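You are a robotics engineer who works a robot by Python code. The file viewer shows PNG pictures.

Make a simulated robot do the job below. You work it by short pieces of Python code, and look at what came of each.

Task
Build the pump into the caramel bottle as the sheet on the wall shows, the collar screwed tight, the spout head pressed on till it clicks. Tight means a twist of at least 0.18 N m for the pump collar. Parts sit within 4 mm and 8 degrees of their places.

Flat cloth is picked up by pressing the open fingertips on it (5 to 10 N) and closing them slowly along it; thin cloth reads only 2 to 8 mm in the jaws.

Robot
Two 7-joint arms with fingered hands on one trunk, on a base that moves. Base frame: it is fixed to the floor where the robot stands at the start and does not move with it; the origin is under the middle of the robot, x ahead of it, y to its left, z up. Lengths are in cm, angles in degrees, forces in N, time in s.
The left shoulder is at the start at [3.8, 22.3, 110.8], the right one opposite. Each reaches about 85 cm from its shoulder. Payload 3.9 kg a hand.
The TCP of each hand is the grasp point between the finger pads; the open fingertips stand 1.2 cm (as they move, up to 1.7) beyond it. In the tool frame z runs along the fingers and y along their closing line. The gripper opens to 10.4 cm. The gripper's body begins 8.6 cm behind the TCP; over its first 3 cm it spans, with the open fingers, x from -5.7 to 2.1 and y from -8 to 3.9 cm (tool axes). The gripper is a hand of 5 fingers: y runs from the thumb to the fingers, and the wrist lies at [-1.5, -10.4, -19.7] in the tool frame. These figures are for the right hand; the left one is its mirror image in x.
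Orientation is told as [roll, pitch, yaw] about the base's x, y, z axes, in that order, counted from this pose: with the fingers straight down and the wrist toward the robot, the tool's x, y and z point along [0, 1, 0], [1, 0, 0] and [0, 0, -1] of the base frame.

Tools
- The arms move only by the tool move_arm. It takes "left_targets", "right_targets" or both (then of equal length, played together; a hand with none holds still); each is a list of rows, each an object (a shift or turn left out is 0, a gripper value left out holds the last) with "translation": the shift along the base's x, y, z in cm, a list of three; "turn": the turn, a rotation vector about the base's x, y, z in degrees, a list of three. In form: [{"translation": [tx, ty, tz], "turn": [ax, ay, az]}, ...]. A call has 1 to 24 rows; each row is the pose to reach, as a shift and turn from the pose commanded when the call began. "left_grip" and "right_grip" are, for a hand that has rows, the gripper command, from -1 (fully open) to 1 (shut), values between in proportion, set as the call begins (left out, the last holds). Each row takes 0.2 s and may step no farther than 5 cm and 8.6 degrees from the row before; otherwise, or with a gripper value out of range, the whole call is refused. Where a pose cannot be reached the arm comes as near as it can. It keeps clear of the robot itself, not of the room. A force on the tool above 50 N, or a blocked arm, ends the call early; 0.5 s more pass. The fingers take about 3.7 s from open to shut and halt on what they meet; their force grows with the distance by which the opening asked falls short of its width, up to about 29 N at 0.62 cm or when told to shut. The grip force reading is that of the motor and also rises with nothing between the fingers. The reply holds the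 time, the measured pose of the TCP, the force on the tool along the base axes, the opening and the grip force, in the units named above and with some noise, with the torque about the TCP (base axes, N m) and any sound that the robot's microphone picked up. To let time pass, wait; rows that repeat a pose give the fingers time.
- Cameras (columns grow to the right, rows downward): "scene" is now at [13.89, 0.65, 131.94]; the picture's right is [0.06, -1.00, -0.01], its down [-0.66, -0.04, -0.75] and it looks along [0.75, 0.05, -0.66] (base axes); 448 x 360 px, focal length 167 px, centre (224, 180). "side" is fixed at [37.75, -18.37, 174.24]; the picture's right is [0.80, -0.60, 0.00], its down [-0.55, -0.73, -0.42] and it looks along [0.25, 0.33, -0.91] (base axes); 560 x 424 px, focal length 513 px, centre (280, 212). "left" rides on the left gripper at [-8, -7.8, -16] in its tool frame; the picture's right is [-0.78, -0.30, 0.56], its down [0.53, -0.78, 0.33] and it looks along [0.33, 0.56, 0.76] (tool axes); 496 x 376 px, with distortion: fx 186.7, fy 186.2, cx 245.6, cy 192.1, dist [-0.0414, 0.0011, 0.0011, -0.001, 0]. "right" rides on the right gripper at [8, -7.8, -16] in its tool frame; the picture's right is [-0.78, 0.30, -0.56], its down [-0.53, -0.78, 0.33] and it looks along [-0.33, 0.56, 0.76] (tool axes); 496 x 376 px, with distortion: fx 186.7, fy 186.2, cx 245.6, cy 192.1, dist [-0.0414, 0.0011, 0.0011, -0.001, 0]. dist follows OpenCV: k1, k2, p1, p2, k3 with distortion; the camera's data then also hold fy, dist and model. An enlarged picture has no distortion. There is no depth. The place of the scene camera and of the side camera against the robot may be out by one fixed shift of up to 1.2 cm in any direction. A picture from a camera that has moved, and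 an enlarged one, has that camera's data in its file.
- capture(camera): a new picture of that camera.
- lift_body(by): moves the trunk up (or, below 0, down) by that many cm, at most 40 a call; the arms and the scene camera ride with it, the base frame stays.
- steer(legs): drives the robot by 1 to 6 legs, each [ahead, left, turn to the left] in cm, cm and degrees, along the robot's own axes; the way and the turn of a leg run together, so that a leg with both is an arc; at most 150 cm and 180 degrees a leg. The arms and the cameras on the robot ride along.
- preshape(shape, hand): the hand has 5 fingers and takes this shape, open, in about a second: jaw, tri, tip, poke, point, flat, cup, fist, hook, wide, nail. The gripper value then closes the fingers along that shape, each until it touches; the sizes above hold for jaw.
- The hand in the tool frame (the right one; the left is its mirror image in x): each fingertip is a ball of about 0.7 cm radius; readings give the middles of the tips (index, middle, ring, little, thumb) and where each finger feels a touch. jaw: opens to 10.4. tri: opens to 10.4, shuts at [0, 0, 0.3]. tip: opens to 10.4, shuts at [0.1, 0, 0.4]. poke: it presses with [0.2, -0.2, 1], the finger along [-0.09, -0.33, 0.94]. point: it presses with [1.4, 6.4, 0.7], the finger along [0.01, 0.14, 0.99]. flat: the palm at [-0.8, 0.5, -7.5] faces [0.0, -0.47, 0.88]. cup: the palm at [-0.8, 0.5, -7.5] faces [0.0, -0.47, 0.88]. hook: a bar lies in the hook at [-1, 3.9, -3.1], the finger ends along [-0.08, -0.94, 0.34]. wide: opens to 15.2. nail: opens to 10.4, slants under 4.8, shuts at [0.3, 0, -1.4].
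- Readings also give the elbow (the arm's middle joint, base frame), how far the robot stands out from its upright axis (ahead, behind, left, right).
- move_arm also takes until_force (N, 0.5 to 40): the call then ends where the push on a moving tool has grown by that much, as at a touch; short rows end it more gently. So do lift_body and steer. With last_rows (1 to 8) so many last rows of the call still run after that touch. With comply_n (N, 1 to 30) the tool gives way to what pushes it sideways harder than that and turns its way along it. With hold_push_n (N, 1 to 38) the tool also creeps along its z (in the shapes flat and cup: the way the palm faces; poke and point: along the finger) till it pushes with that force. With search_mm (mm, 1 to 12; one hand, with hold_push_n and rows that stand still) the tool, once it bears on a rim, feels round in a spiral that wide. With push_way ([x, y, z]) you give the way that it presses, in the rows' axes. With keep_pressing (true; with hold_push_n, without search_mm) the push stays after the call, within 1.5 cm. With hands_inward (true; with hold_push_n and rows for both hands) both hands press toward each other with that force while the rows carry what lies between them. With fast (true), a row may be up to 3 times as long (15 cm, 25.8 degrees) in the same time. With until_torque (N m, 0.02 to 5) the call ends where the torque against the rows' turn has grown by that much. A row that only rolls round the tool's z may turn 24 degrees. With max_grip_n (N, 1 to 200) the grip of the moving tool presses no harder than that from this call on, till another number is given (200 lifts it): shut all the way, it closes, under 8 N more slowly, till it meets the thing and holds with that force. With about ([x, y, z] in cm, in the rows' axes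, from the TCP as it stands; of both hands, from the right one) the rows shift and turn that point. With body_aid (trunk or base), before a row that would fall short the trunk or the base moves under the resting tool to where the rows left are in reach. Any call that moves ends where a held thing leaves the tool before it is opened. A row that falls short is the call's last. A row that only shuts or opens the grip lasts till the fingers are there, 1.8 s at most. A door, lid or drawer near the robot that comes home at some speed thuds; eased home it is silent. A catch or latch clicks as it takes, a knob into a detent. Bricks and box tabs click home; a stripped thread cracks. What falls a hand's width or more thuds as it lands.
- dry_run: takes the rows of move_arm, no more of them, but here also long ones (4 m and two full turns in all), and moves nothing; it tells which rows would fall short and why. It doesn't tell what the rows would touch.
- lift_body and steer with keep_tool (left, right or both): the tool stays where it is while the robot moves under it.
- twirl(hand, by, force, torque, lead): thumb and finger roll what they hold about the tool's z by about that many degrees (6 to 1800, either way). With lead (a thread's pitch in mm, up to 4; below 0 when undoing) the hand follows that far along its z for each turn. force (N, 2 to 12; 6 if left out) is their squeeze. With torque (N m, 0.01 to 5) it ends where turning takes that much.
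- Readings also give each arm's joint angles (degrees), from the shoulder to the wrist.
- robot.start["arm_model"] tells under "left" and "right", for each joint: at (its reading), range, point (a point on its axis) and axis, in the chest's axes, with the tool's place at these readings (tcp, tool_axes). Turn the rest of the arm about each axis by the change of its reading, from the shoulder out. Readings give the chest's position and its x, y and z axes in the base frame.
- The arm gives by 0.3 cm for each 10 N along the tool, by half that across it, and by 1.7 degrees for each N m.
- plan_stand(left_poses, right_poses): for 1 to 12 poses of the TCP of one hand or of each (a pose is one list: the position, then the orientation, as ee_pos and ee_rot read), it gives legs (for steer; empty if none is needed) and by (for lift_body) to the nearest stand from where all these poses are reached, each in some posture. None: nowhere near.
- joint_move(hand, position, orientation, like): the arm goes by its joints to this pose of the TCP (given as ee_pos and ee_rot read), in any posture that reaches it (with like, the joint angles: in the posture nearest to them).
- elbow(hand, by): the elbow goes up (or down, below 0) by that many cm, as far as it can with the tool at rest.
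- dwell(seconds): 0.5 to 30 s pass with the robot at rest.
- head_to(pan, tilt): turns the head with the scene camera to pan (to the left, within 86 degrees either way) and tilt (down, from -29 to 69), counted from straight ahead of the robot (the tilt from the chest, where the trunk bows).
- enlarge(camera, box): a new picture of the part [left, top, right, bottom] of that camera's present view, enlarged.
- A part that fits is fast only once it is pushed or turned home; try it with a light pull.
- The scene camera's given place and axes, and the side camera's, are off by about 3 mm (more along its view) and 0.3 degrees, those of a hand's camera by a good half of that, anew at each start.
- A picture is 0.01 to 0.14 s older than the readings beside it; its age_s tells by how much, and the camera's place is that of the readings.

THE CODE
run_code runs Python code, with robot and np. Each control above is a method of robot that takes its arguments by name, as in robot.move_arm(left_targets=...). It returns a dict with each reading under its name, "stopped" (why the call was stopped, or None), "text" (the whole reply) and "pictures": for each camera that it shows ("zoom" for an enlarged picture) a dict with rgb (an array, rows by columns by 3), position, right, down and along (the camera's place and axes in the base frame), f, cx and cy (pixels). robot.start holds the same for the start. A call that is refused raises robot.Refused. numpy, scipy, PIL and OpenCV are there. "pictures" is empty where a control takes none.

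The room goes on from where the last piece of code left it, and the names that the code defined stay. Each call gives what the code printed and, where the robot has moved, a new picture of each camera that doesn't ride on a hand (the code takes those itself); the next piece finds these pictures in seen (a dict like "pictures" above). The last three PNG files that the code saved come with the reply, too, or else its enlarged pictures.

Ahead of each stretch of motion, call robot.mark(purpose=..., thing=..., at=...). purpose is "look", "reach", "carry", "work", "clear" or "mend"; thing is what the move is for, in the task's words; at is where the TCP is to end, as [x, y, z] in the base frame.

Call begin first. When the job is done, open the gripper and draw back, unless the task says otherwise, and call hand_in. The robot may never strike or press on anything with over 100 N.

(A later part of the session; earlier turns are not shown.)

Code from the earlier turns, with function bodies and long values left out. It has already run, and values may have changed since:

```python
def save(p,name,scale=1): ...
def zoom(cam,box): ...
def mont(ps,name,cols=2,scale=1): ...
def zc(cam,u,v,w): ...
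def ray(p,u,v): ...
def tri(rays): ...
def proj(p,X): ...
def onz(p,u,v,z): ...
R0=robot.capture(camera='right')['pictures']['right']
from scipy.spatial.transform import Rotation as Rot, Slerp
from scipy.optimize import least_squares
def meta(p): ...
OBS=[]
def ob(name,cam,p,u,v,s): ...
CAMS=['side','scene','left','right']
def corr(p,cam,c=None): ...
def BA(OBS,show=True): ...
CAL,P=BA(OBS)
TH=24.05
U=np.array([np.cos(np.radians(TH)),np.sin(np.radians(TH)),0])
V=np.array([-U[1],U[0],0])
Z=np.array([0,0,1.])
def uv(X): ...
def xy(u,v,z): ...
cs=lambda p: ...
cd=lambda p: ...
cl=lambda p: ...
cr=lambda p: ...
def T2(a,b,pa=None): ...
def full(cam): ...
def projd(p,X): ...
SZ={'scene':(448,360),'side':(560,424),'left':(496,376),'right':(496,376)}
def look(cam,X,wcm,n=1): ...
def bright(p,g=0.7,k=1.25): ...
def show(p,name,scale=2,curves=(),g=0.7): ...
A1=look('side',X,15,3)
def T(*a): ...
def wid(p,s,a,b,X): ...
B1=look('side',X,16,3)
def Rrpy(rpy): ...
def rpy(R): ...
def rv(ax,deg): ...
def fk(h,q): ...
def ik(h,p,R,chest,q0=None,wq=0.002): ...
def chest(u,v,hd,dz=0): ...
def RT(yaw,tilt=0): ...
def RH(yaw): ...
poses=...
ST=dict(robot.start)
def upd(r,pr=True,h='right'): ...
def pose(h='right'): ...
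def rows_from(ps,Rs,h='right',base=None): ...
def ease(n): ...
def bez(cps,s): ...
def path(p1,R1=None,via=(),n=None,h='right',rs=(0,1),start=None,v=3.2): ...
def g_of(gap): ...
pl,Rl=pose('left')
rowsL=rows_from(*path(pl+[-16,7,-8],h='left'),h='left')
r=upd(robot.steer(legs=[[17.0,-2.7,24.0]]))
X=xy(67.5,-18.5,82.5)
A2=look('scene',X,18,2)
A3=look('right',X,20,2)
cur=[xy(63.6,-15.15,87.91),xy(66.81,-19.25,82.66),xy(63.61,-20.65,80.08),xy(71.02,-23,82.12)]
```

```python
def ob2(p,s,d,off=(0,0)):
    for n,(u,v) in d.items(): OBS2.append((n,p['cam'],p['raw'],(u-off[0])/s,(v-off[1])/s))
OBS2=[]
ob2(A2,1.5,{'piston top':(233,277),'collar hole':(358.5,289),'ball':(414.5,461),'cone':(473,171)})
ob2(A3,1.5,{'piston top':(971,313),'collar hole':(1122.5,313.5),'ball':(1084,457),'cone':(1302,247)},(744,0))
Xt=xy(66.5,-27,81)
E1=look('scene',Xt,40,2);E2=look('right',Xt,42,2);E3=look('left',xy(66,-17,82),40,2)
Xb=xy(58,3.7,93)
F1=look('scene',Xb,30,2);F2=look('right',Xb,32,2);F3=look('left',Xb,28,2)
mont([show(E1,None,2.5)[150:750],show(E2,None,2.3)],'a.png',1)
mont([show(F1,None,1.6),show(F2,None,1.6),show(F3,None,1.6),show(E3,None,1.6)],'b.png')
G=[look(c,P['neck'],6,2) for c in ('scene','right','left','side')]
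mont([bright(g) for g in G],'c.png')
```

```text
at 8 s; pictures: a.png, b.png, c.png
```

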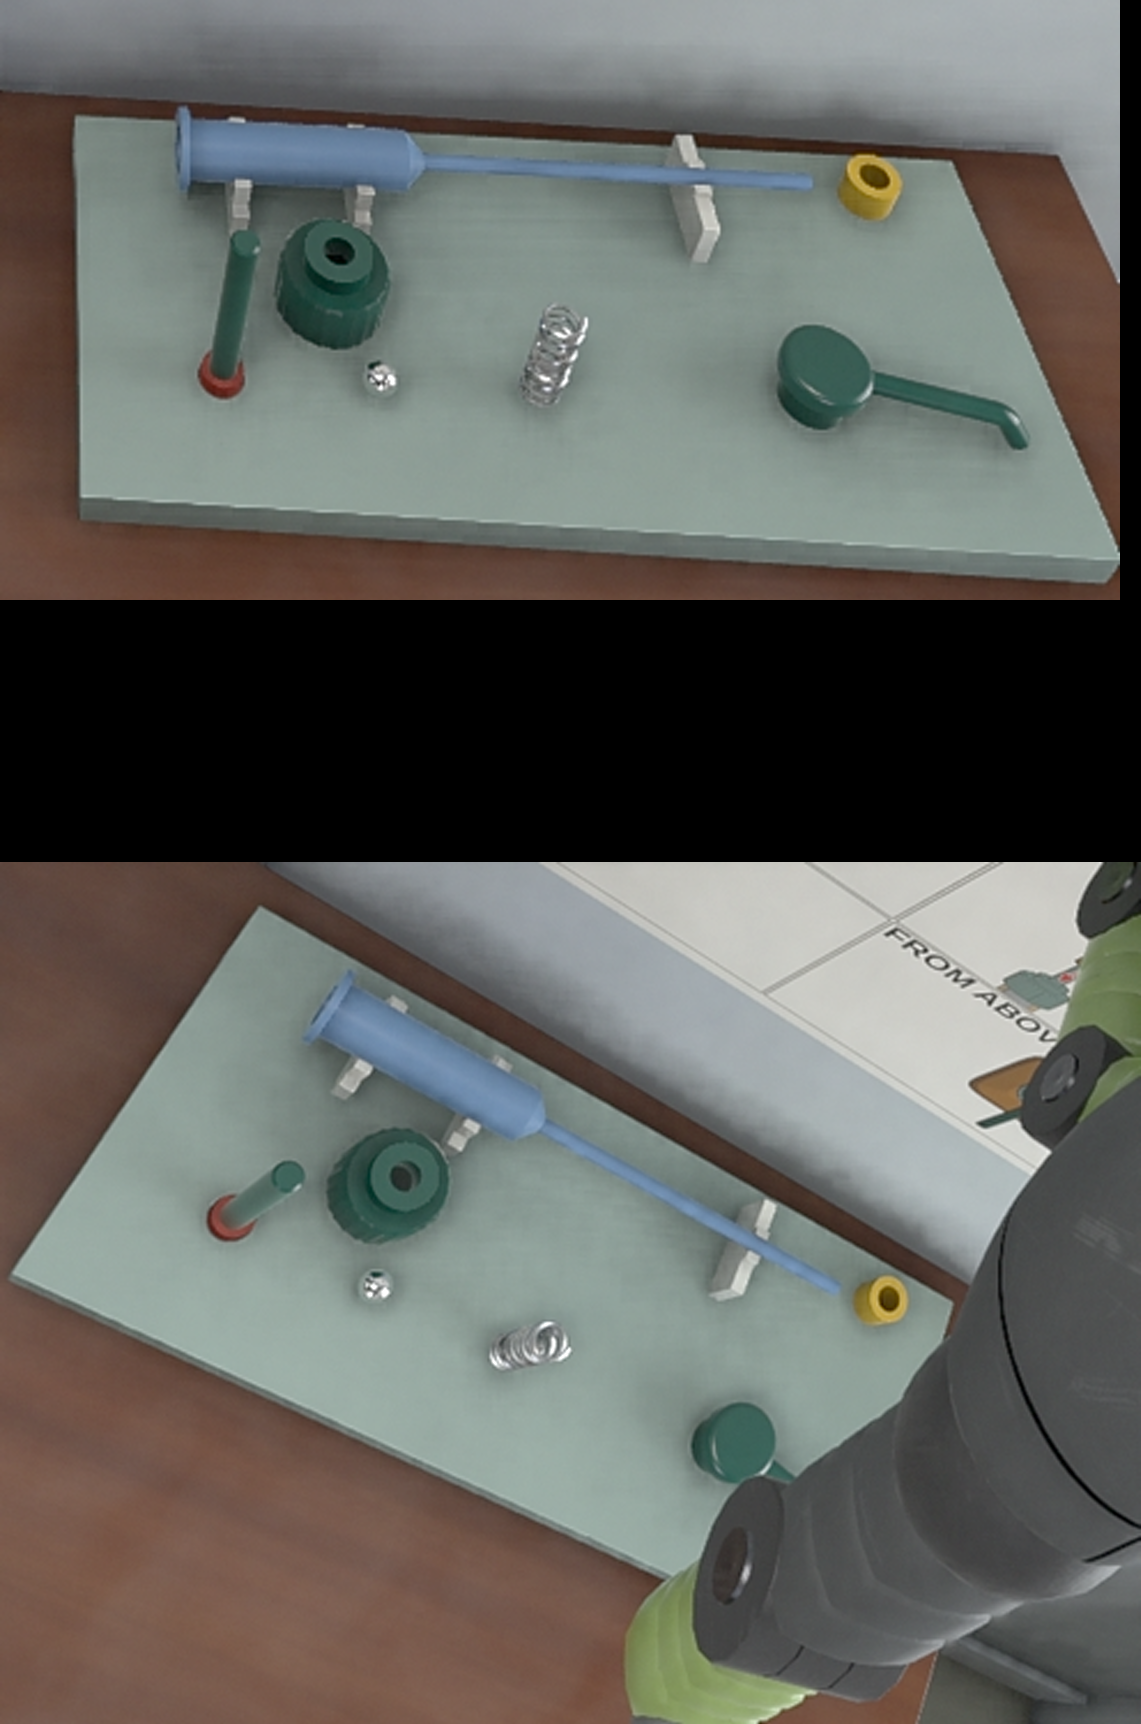

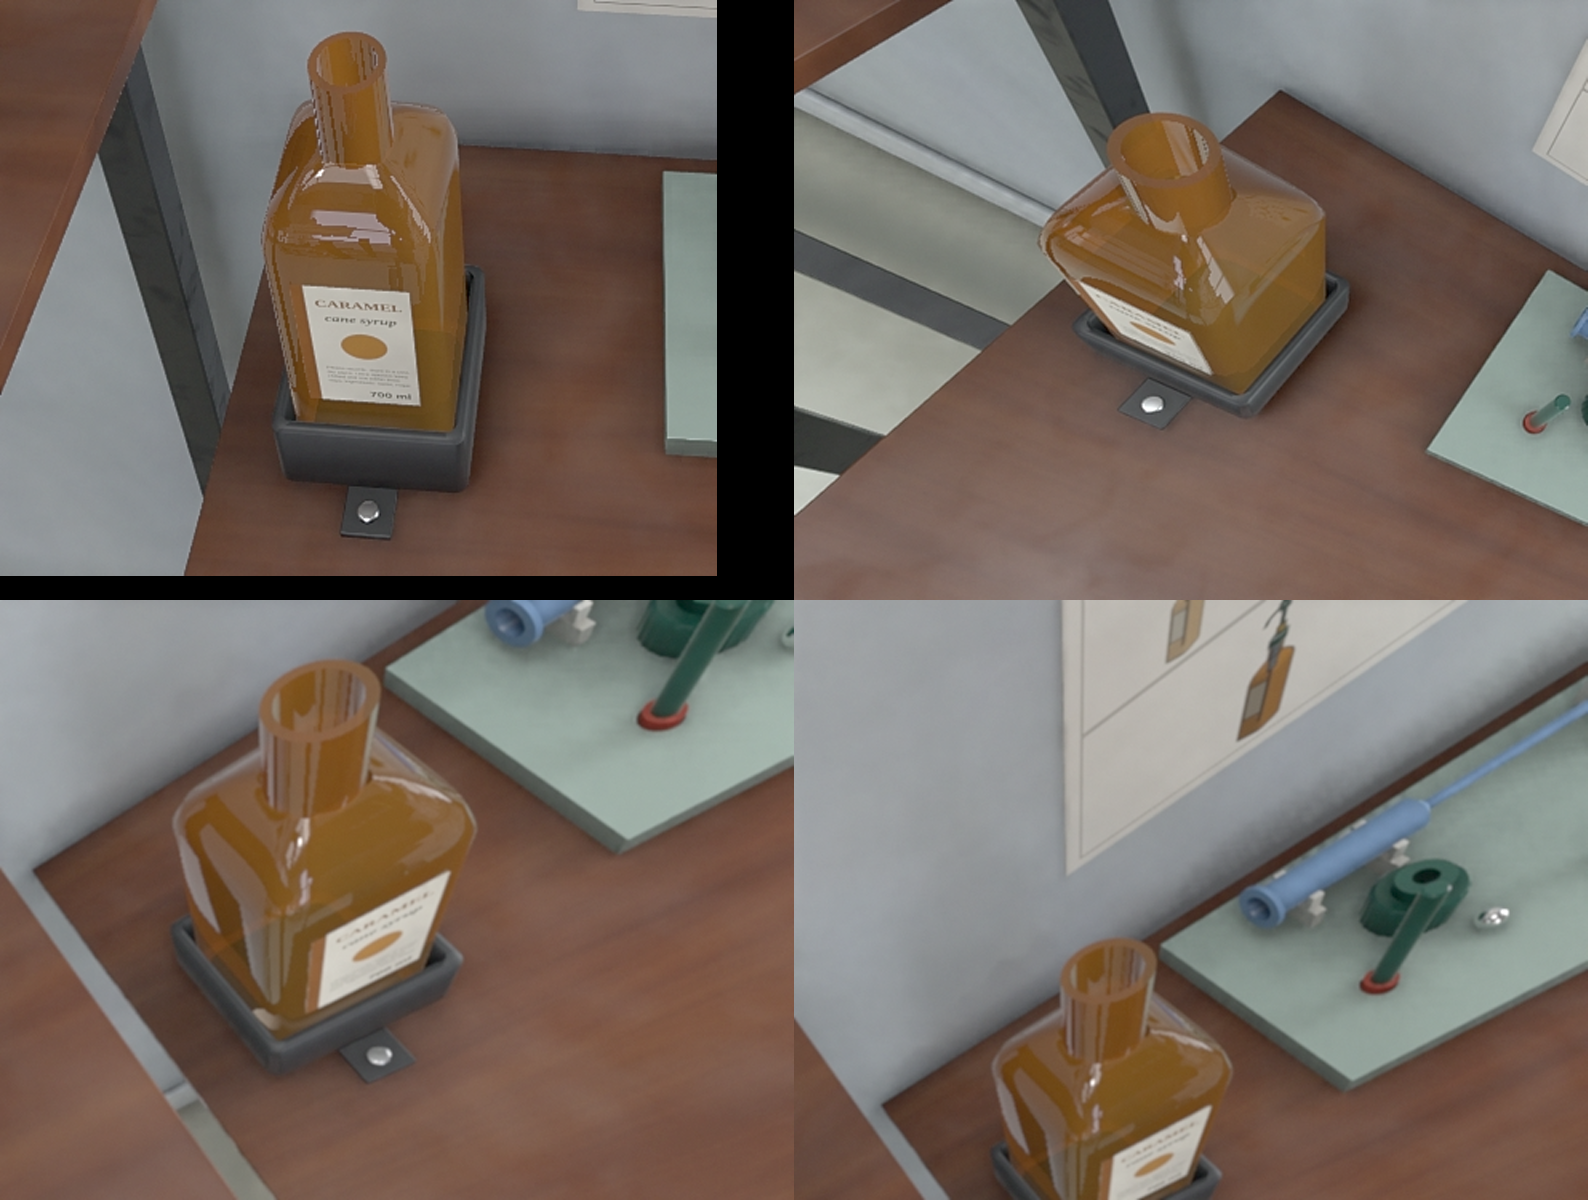

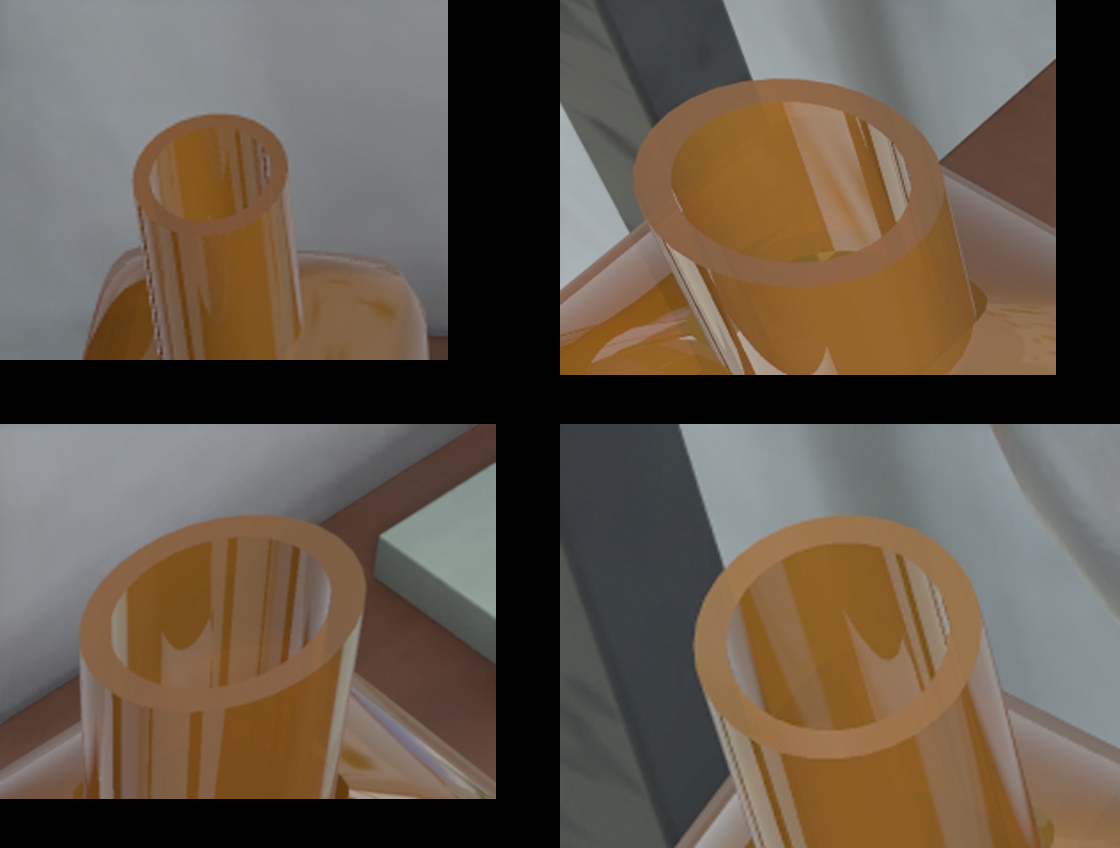

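```python
ob2(E1,2.5,{'trayBL':(75,115),'trayBR':(951,161),'trayFL':(80,496),'sleeve':(874,176),'head':(828,362),'tube tip':(812,182)},(0,-150))
ob2(E2,2.3,{'trayBL':(260,906),'trayBR':(953,1302),'trayFL':(10,1277),'sleeve':(889,1299),'head':(742,1440),'tube tip':(838,1290)},(0,862))
ob2(F1,1.6,{'bolt':(368,511),'labTL':(303,286),'labTR':(409,292),'labBR':(420,405),'labBL':(321,400)})
ob2(F2,1.6,{'bolt':(1152,404),'labTL':(1080,280),'labTR':(1182,325),'labBR':(1213,375),'shBL':(1534,152)},(794,0))
ob2(F3,1.6,{'bolt':(379,1056),'labTL':(327,939),'labTR':(451,869),'labBR':(421,961),'labBL':(318,1009),'trayFL':(623,838),'trayBL':(386,668)},(0,600))
ob2(E3,1.6,{'ball':(1492,917),'shBL':(1068,875),'collar hole':(1427,876)},(794,600))
ob2(G[0],1,{'neck':(210.5,174.5)});ob2(G[1],1,{'neck':(791,182)},(560,0));ob2(G[2],1,{'neck':(221,612.5)},(0,424));ob2(G[3],1,{'neck':(838,636)},(560,424))
ob2(A1,2.2,{'piston top':(233,412),'collar hole':(647,534),'ball':(615,880),'cone':(1071,408)})
ob2(B1,2,{'sleeve':(873,209),'head':(365,517),'tube tip':(667,153)})
def BA2(show_=True):
    O=[o+(0,) for o in OBS]+[o+(1,) for o in OBS2]
    names=sorted({o[0] for o in O if sum(a[0]==o[0] for a in O)>1}); O=[o for o in O if o[0] in names]
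    X0=np.array([tri([ray(o[2],o[3],o[4]) for o in O if o[0]==n])[0] for n in names])
    gs=[];gi=[]
    for o in O:
        k=[i for i,g in enumerate(gs) if g[0]==o[1] and np.linalg.norm(g[1]-o[2]['position'])<0.3]
        if not k: gs.append((o[1],np.array(o[2]['position'])));k=[len(gs)-1]
        gi.append(k[0])
    sig={'side':[.7,.7,.7,.3,.3,.3],'scene':[.6,.6,.7,.3,.3,.3],'left':[.15,.15,.2,.17,.17,.17],'right':[.15,.15,.2,.17,.17,.17]}
    ng=len(gs);ci=np.array([CAMS.index(o[1]) for o in O]);ni=np.array([names.index(o[0]) for o in O]);gi=np.array(gi)
    A=np.array([np.array([o[2]['right'],o[2]['down'],o[2]['along']]).T for o in O]);pos=np.array([o[2]['position'] for o in O])
    f=np.array([o[2]['f'] for o in O]);m=np.array([[o[3]-o[2]['cx'],o[4]-o[2]['cy']] for o in O]);old=np.array([o[5]==0 and o[1]!='side' for o in O])
    def res(x):
        C=x[:24].reshape(4,6);b=x[24:27];N=x[27:27+6*ng].reshape(-1,6);X=x[27+6*ng:].reshape(-1,3)[ni]
        X=np.where(old[:,None],X@rv(Z,b[2]).T+[b[0],b[1],0],X)
        c=C[ci]+N[gi]
        d=np.einsum('nij,ni->nj',A,X-pos)-c[:,:3]
        d=Rot.from_rotvec(np.radians(c[:,3:])).inv().apply(d)
        r=(f[:,None]*d[:,:2]/d[:,2:]-m)/0.7
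        return np.r_[r.ravel(),(C/np.array([sig[c] for c in CAMS])).ravel(),b/[.3,.3,.3],(N/[.03,.03,.03,.04,.04,.04]).ravel()]
    s=least_squares(res,np.r_[np.zeros(27+6*ng),X0.ravel()],loss='soft_l1',f_scale=2)
    C=s.x[:24].reshape(4,6);X=s.x[27+6*ng:].reshape(-1,3)
    sd=np.sqrt(np.diag(np.linalg.inv(s.jac.T@s.jac)))[27+6*ng:].reshape(-1,3)
    if show_:
        print('rms',np.sqrt(np.mean(s.fun**2)),'base',s.x[24:27]);print(C)
        for n,x,d in zip(names,X,sd):
            if show_ is True or n in show_: print(n,uv(x),d)
    return dict(zip(CAMS,C)),dict(zip(names,X))
CAL,P=BA2()
print([ (p['raw']['position'],np.round(p['raw']['along'],4).tolist()) for p in (A3,E2,F2,G[1])])
```

```text
rms 0.8320562235202205 base [ 0.05 -0.24 -0.  ]
[[ 0.1  -0.39 -0.22  0.21 -0.03  0.13]
 [ 0.51 -0.93  0.56  0.3   0.11  0.09]
 [ 0.05  0.11  0.02  0.01 -0.04  0.02]
 [ 0.02  0.   -0.09 -0.   -0.11 -0.08]]
ball [ 63.53 -20.32  80.32] [0.19 0.16 0.25]
bolt [55.42  3.93 78.92] [0.16 0.14 0.27]
collar hole [ 66.71 -18.94  82.88] [0.19 0.15 0.24]
cone [ 70.94 -22.66  82.34] [0.21 0.16 0.26]
head [ 63.99 -35.21  82.01] [0.21 0.19 0.25]
labBL [57.32  5.85 85.12] [0.16 0.14 0.24]
labBR [57.24  1.41 85.21] [0.16 0.14 0.24]
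labTL [57.31  5.81 94.06] [0.15 0.13 0.21]
labTR [57.24  1.41 94.22] [0.15 0.13 0.21]
neck [ 61.02   3.81 103.62] [0.14 0.12 0.18]
piston top [ 63.56 -14.85  88.02] [0.18 0.14 0.23]
shBL [76.26 -4.88 90.38] [0.2  0.15 0.24]
shBR [ 75.77 -46.55  90.26] [0.29 0.22 0.29]
shTL [ 76.24  -4.85 120.1 ] [0.2  0.16 0.17]
sleeve [ 72.09 -39.77  81.25] [0.23 0.2  0.26]
spring top [ 63.47 -25.81  84.47] [0.2  0.17 0.26]
tabBR [ 75.45 -48.8   78.39] [0.34 0.25 0.33]
trayBL [73.96 -9.92 79.84] [0.21 0.15 0.26]
trayBR [ 73.95 -43.71  79.79] [0.25 0.21 0.28]
trayFL [59.13 -9.87 79.77] [0.18 0.15 0.26]
trayFR [ 59.08 -43.66  79.82] [0.22 0.22 0.26]
tube tip [ 70.92 -36.78  82.37] [0.23 0.19 0.25]
[(array([ 49.88,  12.25, 137.73]), [0.6423, -0.0807, -0.7622]), (array([ 49.88,  12.25, 137.73]), [0.6423, -0.0807, -0.7622]), (array([ 49.88,  12.25, 137.73]), [0.6423, -0.0807, -0.7622]), (array([ 49.88,  12.25, 137.73]), [0.6423, -0.0807, -0.7622])]
at 8 s; pictures: none, as the robot has not moved
```

```python
def go(p1,R1=None,via=(),n=None,grip=None,rs=(0,1),v=3.2,hold=0,dry=True,**kw):
    ps,Rs=path(p1,R1,via,n,rs=rs,v=v)
    ps+= [ps[-1]]*hold; Rs+=[Rs[-1]]*hold
    return run(ps,Rs,grip,dry,**kw)
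def run(ps,Rs,grip=None,dry=True,**kw):
    rows=rows_from(ps,Rs)
    assert len(rows)<=24,len(rows)
    if dry:
        t=robot.dry_run(right_targets=rows)['text']
        if not t.startswith('every row is in reach'): print(t); raise RuntimeError('reach')
    if grip is not None: kw['right_grip']=grip
    return upd(robot.move_arm(right_targets=rows,**kw))
def tips():
    p,R=pose();return np.array(ST['right_fingertips'])@R.T+p
robot.mark(purpose='reach',thing='pump body',at=xy(70.95,-17.1,82.7).tolist())
go(xy(69,-17.1,92.5),RT(0,8),via=[xy(65,-17.1,110)],grip=g_of(3.2))
print(ST['right_fingertips'],ST['chest position'])
p,R=pose()
H=[look(c,p+[0,0,-1],30,1) for c in ('scene','right','left','side')]
cur=list(tips()[[0,4]])+[P[k] for k in ('piston top','collar hole','ball','cone')]
mont([show(h,None,1.4,cur) for h in H],'a.png')
```

```text
t 11.8 stop None | uvz [ 68.69 -17.25  92.51] rpy [ 0.   -7.9   0.15] F [-0.16  0.62  0.  ] M [0.   0.01 0.01] gap 3.04 grip 0.1 elb [ 43. -46. 114.] q [ 71.  36. -88. 105.  28. -71.  79.]
    {"right joints allow a turn about the tool's z of": [120.0, -50.0]}
[[-0.04, 2.35, 0.36], [-0.93, -0.31, -4.66], [-2.49, -0.69, -5.47], [-3.55, -0.89, -6.29], [-0.02, -2.42, 0.34]] [14.57, -0.12, 123.24]
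at 12 s; pictures: scene, side, a.png
```

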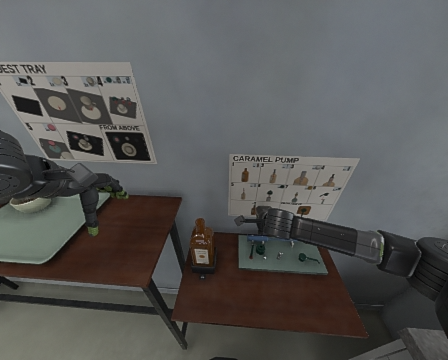

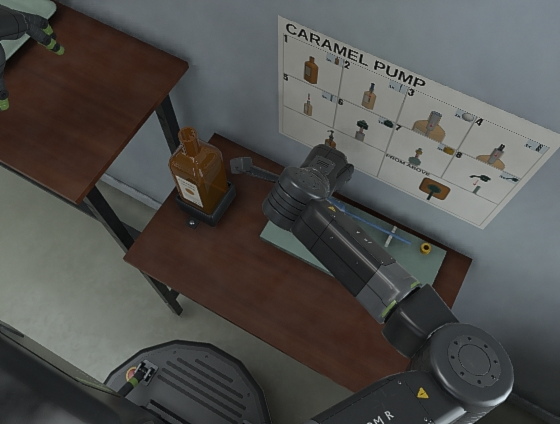

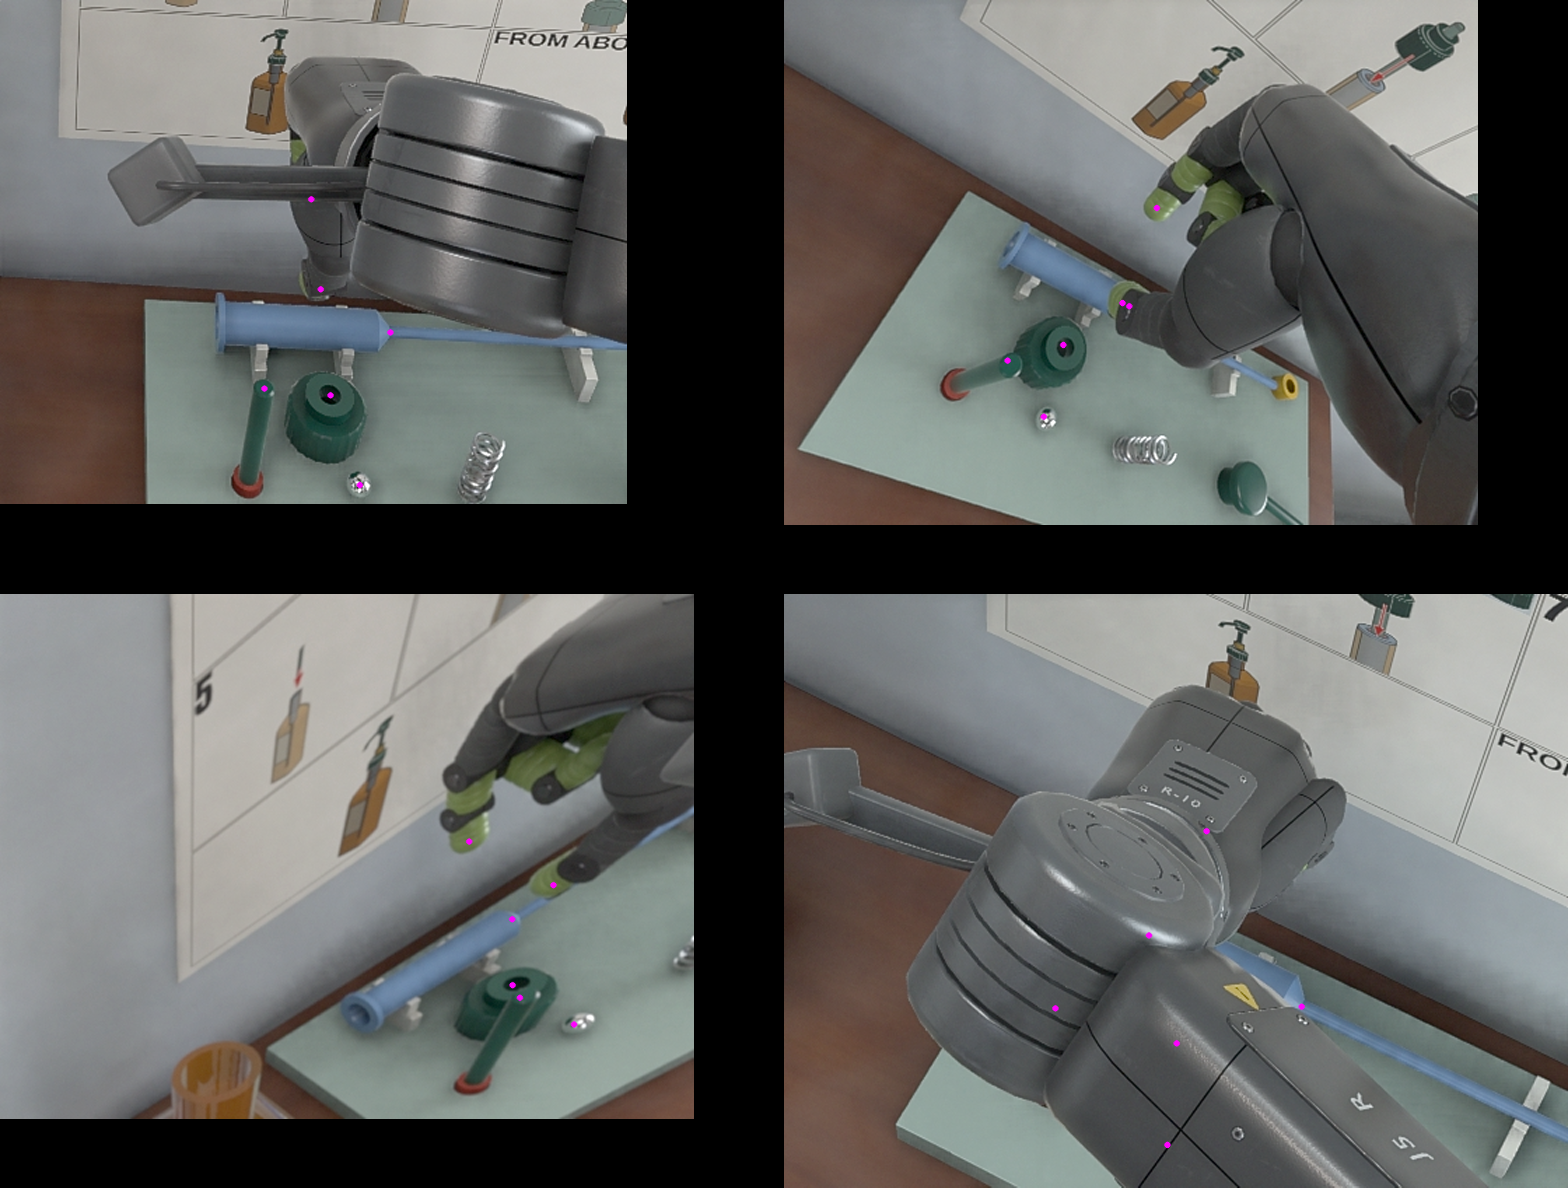

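```python
p,R=pose()
HL=look('left',p+R@[0,-1,-4],17,2)
grid=[np.array([p+R@[0,y,z] for y in np.arange(-10,7,1.) for z in np.arange(-12,2,1.)])]
show(HL,'a.png',2.4,grid+[p,p+R@[0,-5,-5],p+R@[0,5,-5],p+R@[0,0,-5]])
HR=look('right',xy(67.5,-18,82.5),14,2)
show(HR,'b.png',2.4,[P[k] for k in ('piston top','collar hole','ball','cone')])
HT=look('right',p,9,2); show(HT,'c.png',2,list(tips()[[0,4]])+[p])
def camtool(pic,p,R): return R.T@(pic['position']-p), np.degrees(Rot.from_matrix(R.T@np.array([pic['right'],pic['down'],pic['along']]).T).as_rotvec())
print(camtool(HR['raw'],p,R)); print(camtool(R0,np.array(robot.start['right_ee_pos']),Rrpy(robot.start['right_ee_rot'])))
print(HL['raw']['position'],G[2]['raw']['position'],np.round(HL['raw']['along'],4).tolist(),np.round(G[2]['raw']['along'],4).tolist(),ST['robot x, y, heading'])
print(robot.capture(camera='right').keys())
```

```text
(array([  7.95,  -7.66, -16.16]), array([-38.53,  38.57, 143.69]))
(array([  7.95,  -7.72, -15.89]), array([-38.56,  38.59, 143.58]))
[ 34.94  32.89 131.18] [ 35.12  32.93 131.15] [0.3739, 0.53, -0.7611] [0.3726, 0.5319, -0.7603] [16.83, 0.86, 23.9]
dict_keys(['stopped', 'text', 'taken', 'pictures'])
at 12 s; pictures: a.png, b.png, c.png
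```

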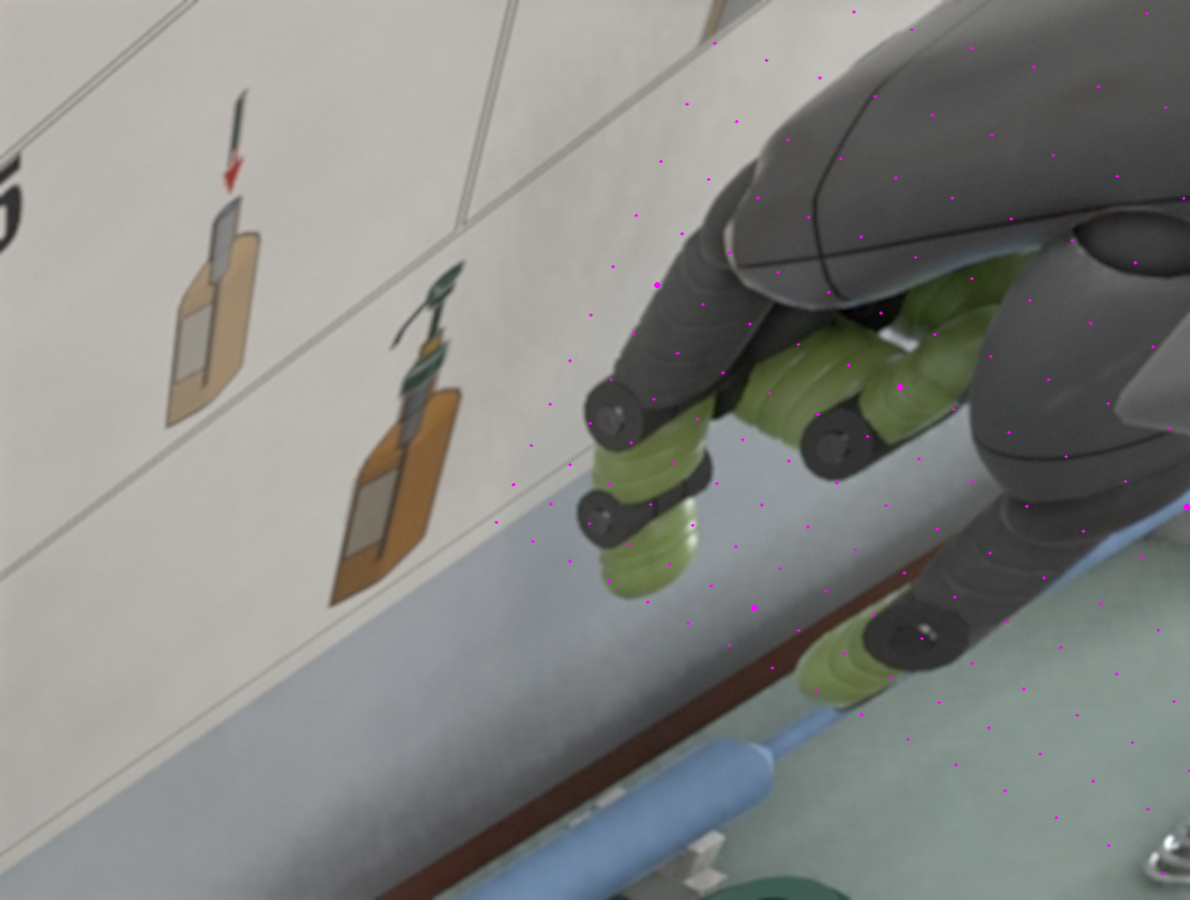

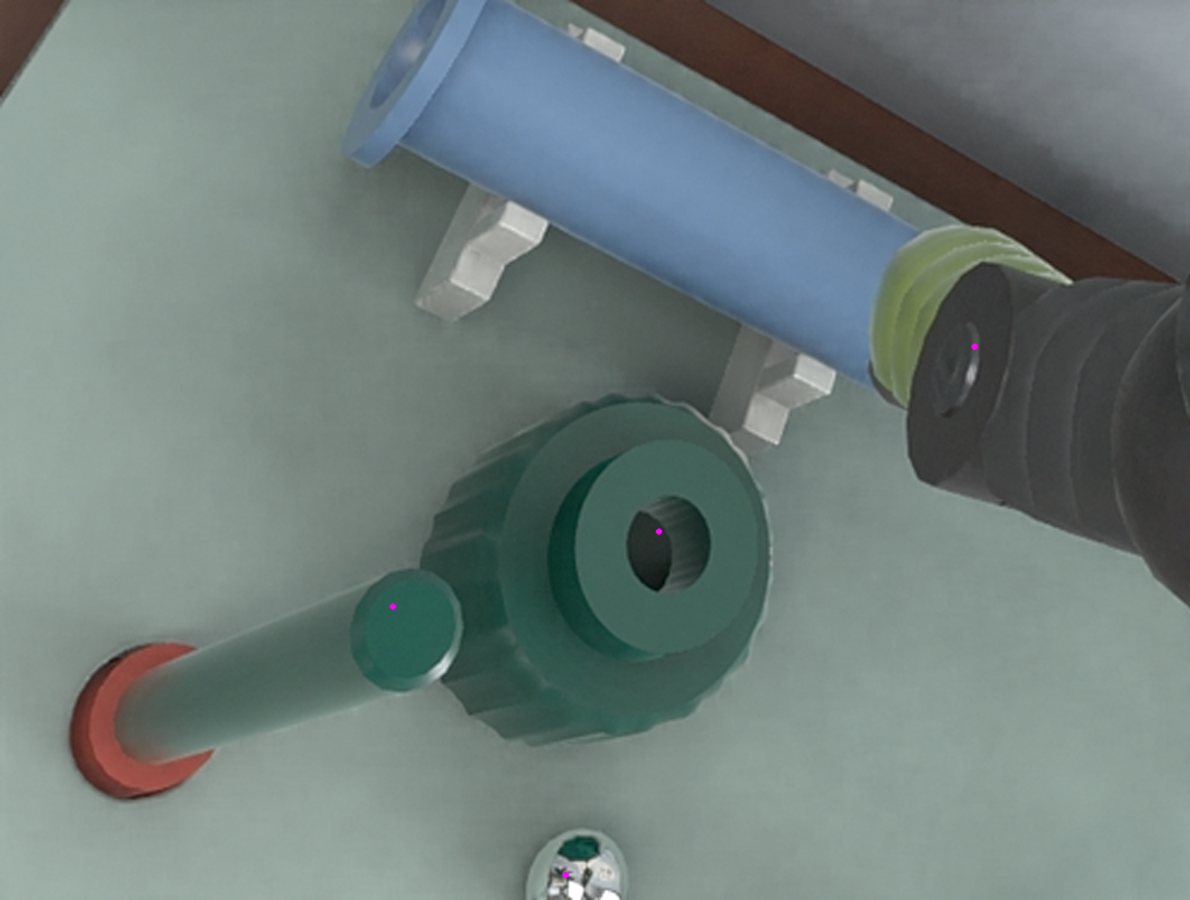

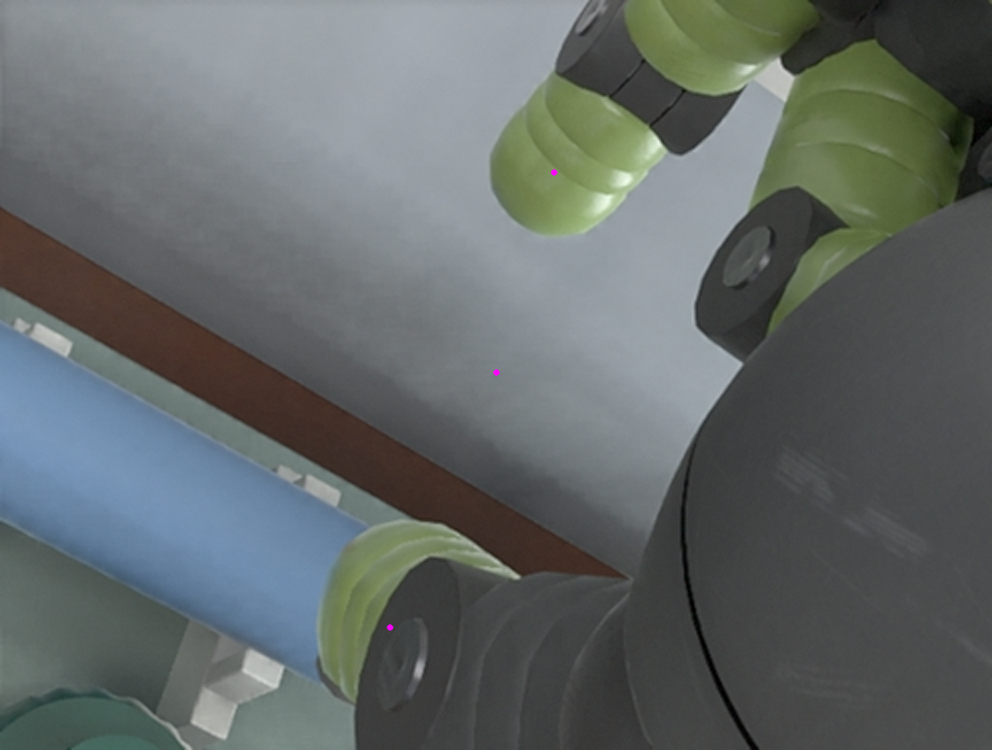

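```python
CP=np.array([7.98,-7.77,-16.0]);CRm=Rot.from_rotvec(np.radians([-38.55,38.58,143.63])).as_matrix()
def camR(pic): 
    return Rot.from_matrix(np.array([pic['right'],pic['down'],pic['along']]).T).as_matrix()
def mixR(A,B,k): return Rot.from_rotvec(k*Rot.from_matrix(B@A.T).as_rotvec()).as_matrix()@A
def meas():
    p=np.array(ST['right_ee_pos'],float);R=Rrpy(ST['right_ee_rot'])
    c=full('right');R2=camR(c)@CRm.T;Rm=mixR(R,R2,.5)
    return (p+np.array(c['position'])-Rm@CP)/2,Rm
EST={'p':xy(68.77,-17.27,92.56),'R':meas()[1],'var':0.04**2}
def pose(h='right'):
    if h=='right': return EST['p'].copy(),EST['R'].copy()
    return np.array(ST[h+'_ee_pos'],float),Rrpy(ST[h+'_ee_rot'])
FIX={'left':[G[2]['raw'],HL['raw']],'scene':[G[0]['raw'],H[0]['raw']]}
def after(r,pred=None):
    upd(r,pr=False);m,Rm=meas()
    if pred is None or r['stopped'] or np.linalg.norm(m-pred[0])>0.35:
        EST.update(p=m,R=Rm,var=0.06**2);inn=None if pred is None else uv(m-pred[0])
    else:
        v=EST['var']+0.02**2;k=v/(v+0.06**2);inn=uv(m-pred[0])
        EST.update(p=pred[0]+k*(m-pred[0]),R=mixR(pred[1],Rm,k),var=(1-k)*v)
    for c in FIX:
        q=meta(full(c))
        if np.linalg.norm(q['position']-np.mean([a['position'] for a in FIX[c]],0))>0.45: FIX[c]=[];print('camera moved',c)
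        FIX[c].append(q)
    upd(r);print('   EST',uv(EST['p']),rpy(EST['R'])-[0,0,TH],'innov',inn,'tips',r['right_fingertips'][0],r['right_fingertips'][4])
    return r
def run(ps,Rs,grip=None,dry=True,**kw):
    rows=rows_from(ps,Rs)
    assert len(rows)<=24,len(rows)
    if dry:
        t=robot.dry_run(right_targets=rows)['text']
        if not t.startswith('every row is in reach'): print(t); raise RuntimeError('reach')
    if grip is not None: kw['right_grip']=grip
    r=robot.move_arm(right_targets=rows,**kw)
    return after(r,None if ('hold_push_n' in kw or 'comply_n' in kw) else (ps[-1],Rs[-1]))
def smooth(q,cam):
    q=dict(q)
    if cam=='right':
        p,R=pose();q['position']=p+R@CP;q['right'],q['down'],q['along']=(R@CRm).T
    elif cam in FIX:
        q['position']=np.mean([a['position'] for a in FIX[cam]],0)
        q['right'],q['down'],q['along']=Rot.from_matrix([camR(a) for a in FIX[cam]]).mean().as_matrix().T
    q['sm']=True
    return q
def look(cam,X,wcm,n=1):
    p=corr(smooth(full(cam),cam),cam);(u,v),z=projd(p,X);W,H_=SZ[cam]
    w=max(min(wcm*p['f']/z,W),16);h=w*H_/W
    u=np.clip(u,w/2,W-w/2);v=np.clip(v,h/2,H_-h/2)
    qs=[zc(cam,u,v,w) for i in range(n)]
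    q=smooth(qs[0],cam);q['rgb']=np.mean([np.array(a['rgb'],float) for a in qs],0)
    c=corr(q,cam);c['raw']=meta(q);c['cam']=cam;c['pose']=pose()
    return c
import inspect
def BA2(show_=True):
    O=[o+(0,) for o in OBS]+[o+(1,) for o in OBS2]
    names=sorted({o[0] for o in O if sum(a[0]==o[0] for a in O)>1}); O=[o for o in O if o[0] in names]
    O=[(o[0],o[1],smooth(o[2],o[1]) if (o[5] and o[1] in FIX and np.linalg.norm(o[2]['position']-FIX[o[1]][-1]['position'])<0.5) else o[2])+o[3:] for o in O]
    X0=np.array([tri([ray(o[2],o[3],o[4]) for o in O if o[0]==n])[0] for n in names])
    gs=[];gi=[]
    for o in O:
        k=[i for i,g in enumerate(gs) if g[0]==o[1] and np.linalg.norm(g[1]-o[2]['position'])<0.02]
        if not k: gs.append((o[1],np.array(o[2]['position']),0.04 if o[2].get('sm') else 0.08));k=[len(gs)-1]
        gi.append(k[0])
    sig={'side':[.7,.7,.7,.3,.3,.3],'scene':[.6,.6,.7,.3,.3,.3],'left':[.12,.12,.2,.17,.17,.17],'right':[.12,.12,.2,.17,.17,.17]}
    ng=len(gs);ci=np.array([CAMS.index(o[1]) for o in O]);ni=np.array([names.index(o[0]) for o in O]);gi=np.array(gi);sg=np.array([g[2] for g in gs])[:,None]
    A=np.array([camR(o[2]) for o in O]);pos=np.array([o[2]['position'] for o in O])
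    f=np.array([o[2]['f'] for o in O]);m=np.array([[o[3]-o[2]['cx'],o[4]-o[2]['cy']] for o in O]);old=np.array([o[5]==0 and o[1]!='side' for o in O])
    def res(x):
        C=x[:24].reshape(4,6);b=x[24:27];N=x[27:27+6*ng].reshape(-1,6);X=x[27+6*ng:].reshape(-1,3)[ni]
        X=np.where(old[:,None],X@rv(Z,b[2]).T+[b[0],b[1],0],X)
        c=C[ci]+N[gi]
        d=np.einsum('nij,ni->nj',A,X-pos)-c[:,:3]
        d=Rot.from_rotvec(np.radians(c[:,3:])).inv().apply(d)
        r=(f[:,None]*d[:,:2]/d[:,2:]-m)/0.7
        return np.r_[r.ravel(),(C/np.array([sig[c] for c in CAMS])).ravel(),b/[.3,.3,.3],(N/sg).ravel()]
    s=least_squares(res,np.r_[np.zeros(27+6*ng),X0.ravel()],loss='soft_l1',f_scale=2)
    C=s.x[:24].reshape(4,6);X=s.x[27+6*ng:].reshape(-1,3)
    sd=np.sqrt(np.diag(np.linalg.inv(s.jac.T@s.jac)))[27+6*ng:].reshape(-1,3)
    if show_:
        print('rms',np.sqrt(np.mean(s.fun**2)),'base',s.x[24:27],'lastN',s.x[27:27+6*ng].reshape(-1,6)[-1]);print(C)
        for n,x,d in zip(names,X,sd):
            if show_ is True or n in show_: print(n,uv(x),d)
    return dict(zip(CAMS,C)),dict(zip(names,X))
HR['raw']=smooth(HR['raw'],'right');H[1]['raw']=smooth(H[1]['raw'],'right')
ob2(HR,2.4,{'piston top':(410,629),'collar hole':(668.5,544.5)})
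ob2(H[1],1.4,{'trayFL':(799,449),'trayBL':(969,192),'ball':(1046,418.5),'sleeve':(1289.5,387)},(784,0))
KEY=['ball','collar hole','cone','head','neck','piston top','sleeve','spring top','trayFL','tube tip']
CAL,P=BA2(KEY)
h=corr(HR['raw'],'right');zc_=P['cone'][2]-0.08
print('posts',uv(onz(h,523/2.4,222/2.4,zc_)),uv(onz(h,813/2.4,373/2.4,zc_)))
```

```text
rms 0.8210189450607304 base [ 0.11 -0.05  0.  ] lastN [-0.01 -0.04 -0.    0.01 -0.    0.01]
[[ 0.17 -0.28 -0.66  0.11  0.08  0.15]
 [ 0.54 -0.91  0.45  0.19  0.26  0.02]
 [ 0.08  0.09  0.13 -0.02  0.01  0.06]
 [ 0.02 -0.05 -0.05 -0.13 -0.   -0.12]]
ball [ 63.56 -20.68  79.87] [0.15 0.13 0.21]
collar hole [ 66.78 -19.28  82.44] [0.15 0.13 0.2 ]
cone [ 71.03 -23.04  81.91] [0.17 0.13 0.22]
head [ 64.01 -35.68  81.61] [0.17 0.15 0.22]
neck [ 61.06   3.68 103.34] [0.13 0.1  0.16]
piston top [ 63.58 -15.15  87.67] [0.14 0.12 0.19]
sleeve [ 72.18 -40.3   80.81] [0.19 0.16 0.21]
spring top [ 63.5  -26.2   84.08] [0.18 0.14 0.23]
trayFL [ 59.11 -10.15  79.36] [0.14 0.12 0.21]
tube tip [ 71.   -37.28  81.95] [0.18 0.16 0.22]
posts [ 69.74 -16.18  81.83] [ 69.73 -20.68  81.83]
at 12 s; pictures: none, as the robot has not moved
```

```python
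go(xy(71.02,-17.4,84.8),RT(0,3),via=[xy(70.9,-17.4,89)],grip=g_of(2.6),n=6)
p,R=pose()
HR=look('right',xy(68.5,-17,83),13,2);HL=look('left',p+R@[0,-1,0],16,2)
cur=[P[k] for k in ('piston top','collar hole','ball','cone')]+[xy(69.74,-16.18,81.83)]
show(HR,'a.png',2.4,cur);show(HL,'b.png',2,cur+list(tips()[[0,4]]));
```

```text
t 13.4 stop None | uvz [ 71.04 -17.34  84.82] rpy [-0.2  -3.1  -0.35] F [ 0.03  0.31 -0.1 ] M [-0.01 -0.01  0.  ] gap 2.61 grip 0.0 elb [ 44. -44. 112.] q [ 66.  31. -90.  90.  29. -62.  76.]
    {"right joints allow a turn about the tool's z of": [120.0, -40.0]}
   EST [ 71.   -17.4   84.82] [-0.08 -3.04 -0.12] innov [-0.05  0.01  0.04] tips [-0.02, 2.01, 0.38] [-0.02, -2.06, 0.33]
at 13 s; pictures: scene, side, a.png, b.png
```

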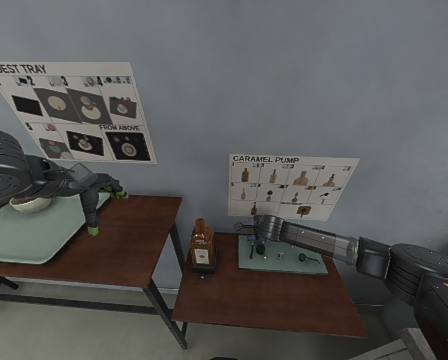

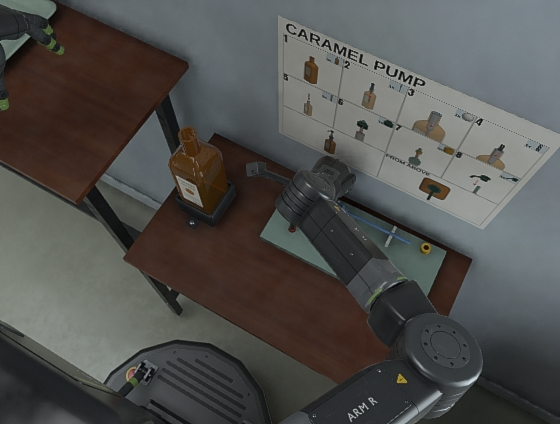

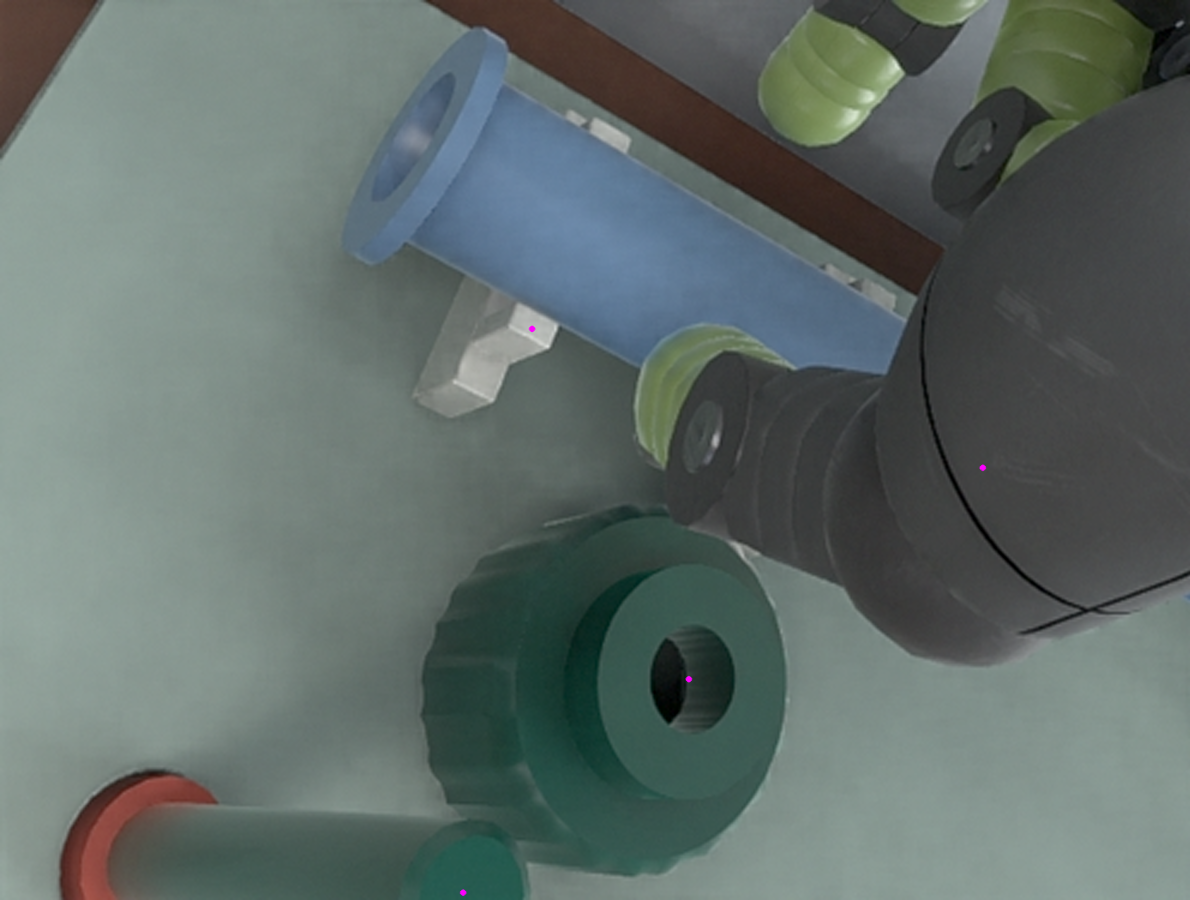

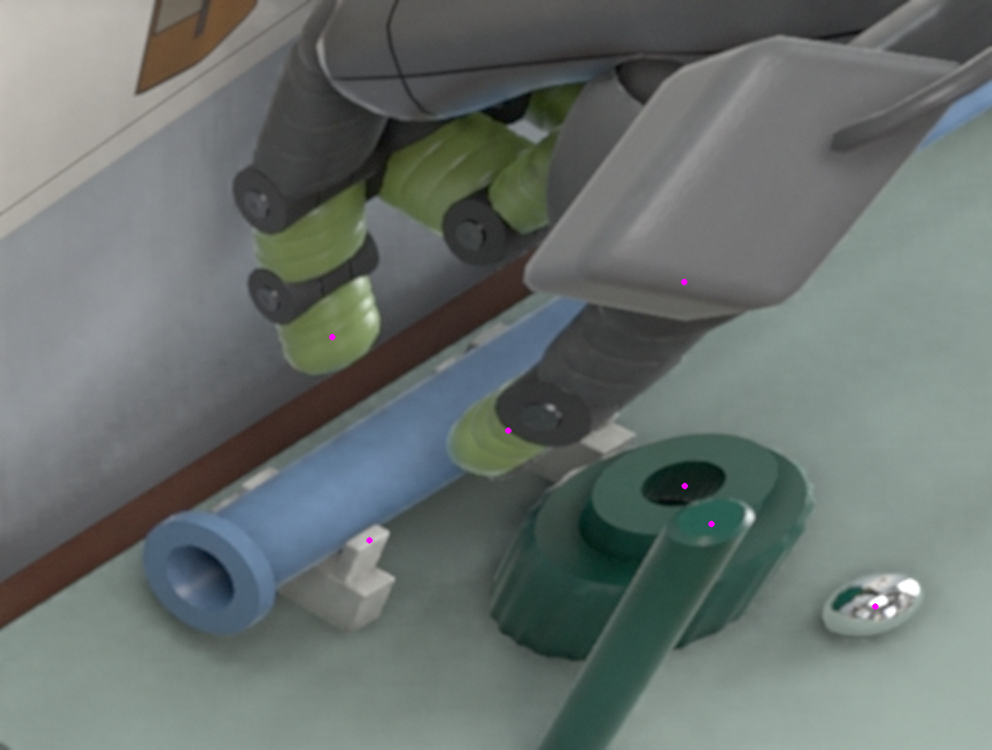

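```python
ob2(HR,2.4,{'collar hole':(692.5,679),'post1':(533.5,327)});ob2(HL,2,{'collar hole':(683.5,485),'piston top':(711.5,521.5),'ball':(872.5,604.5),'post1':(368,539)})
go(xy(71.05,-17.38,82.38),RT(0,3),n=5,until_force=4)
p,R=pose()
r=run([p]*3,[R]*3,grip=1,max_grip_n=16)
p,R=pose()
HR=look('right',xy(69.5,-17,82),13,2);HL=look('left',p+R@[0,-1,0],14,2)
cur=[P[k] for k in ('piston top','collar hole','ball','cone')]
mont([show(HR,None,1.6,cur),show(HL,None,1.6,cur)],'a.png')
```

```text
t 14.8 stop None | uvz [ 71.09 -17.17  82.35] rpy [ 0.2  -3.1  -0.35] F [-0.4  -0.15  0.2 ] M [ 0.03 -0.01  0.  ] gap 2.61 grip 0.1 elb [ 43. -43. 110.] q [ 64.  30. -90.  87.  27. -59.  76.]
    {"right joints allow a turn about the tool's z of": [110.0, -40.0]}
   EST [ 71.09 -17.32  82.38] [ 0.07 -3.03 -0.11] innov [0.11 0.19 0.01] tips [-0.02, 2.01, 0.38] [-0.02, -2.06, 0.33]
t 16.5 stop None | uvz [ 71.06 -17.08  82.26] rpy [ 0.4  -3.   -0.25] F [ 0.38 -0.39  0.4 ] M [-0.01  0.03 -0.02] gap 1.8 grip 15.9 elb [ 43. -43. 110.] q [ 64.  30. -90.  87.  27. -60.  77.]
    {'left_mean force': [0.04, 0.16, 0.21], 'right_mean force': [0.15, -0.29, -0.07], 'right_touch': [[0.01, 1.14, 0.21], None, None, None, [-0.09, -0.98, 0.28]], "right joints allow a turn about the tool's z of": [110.0, -40.0]}
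   EST [ 71.06 -17.27  82.37] [ 0.15 -3.01 -0.17] innov [-0.1   0.17 -0.04] tips [0.01, 1.55, 0.33] [0.01, -1.51, 0.32]
at 17 s; pictures: scene, side, a.png
```

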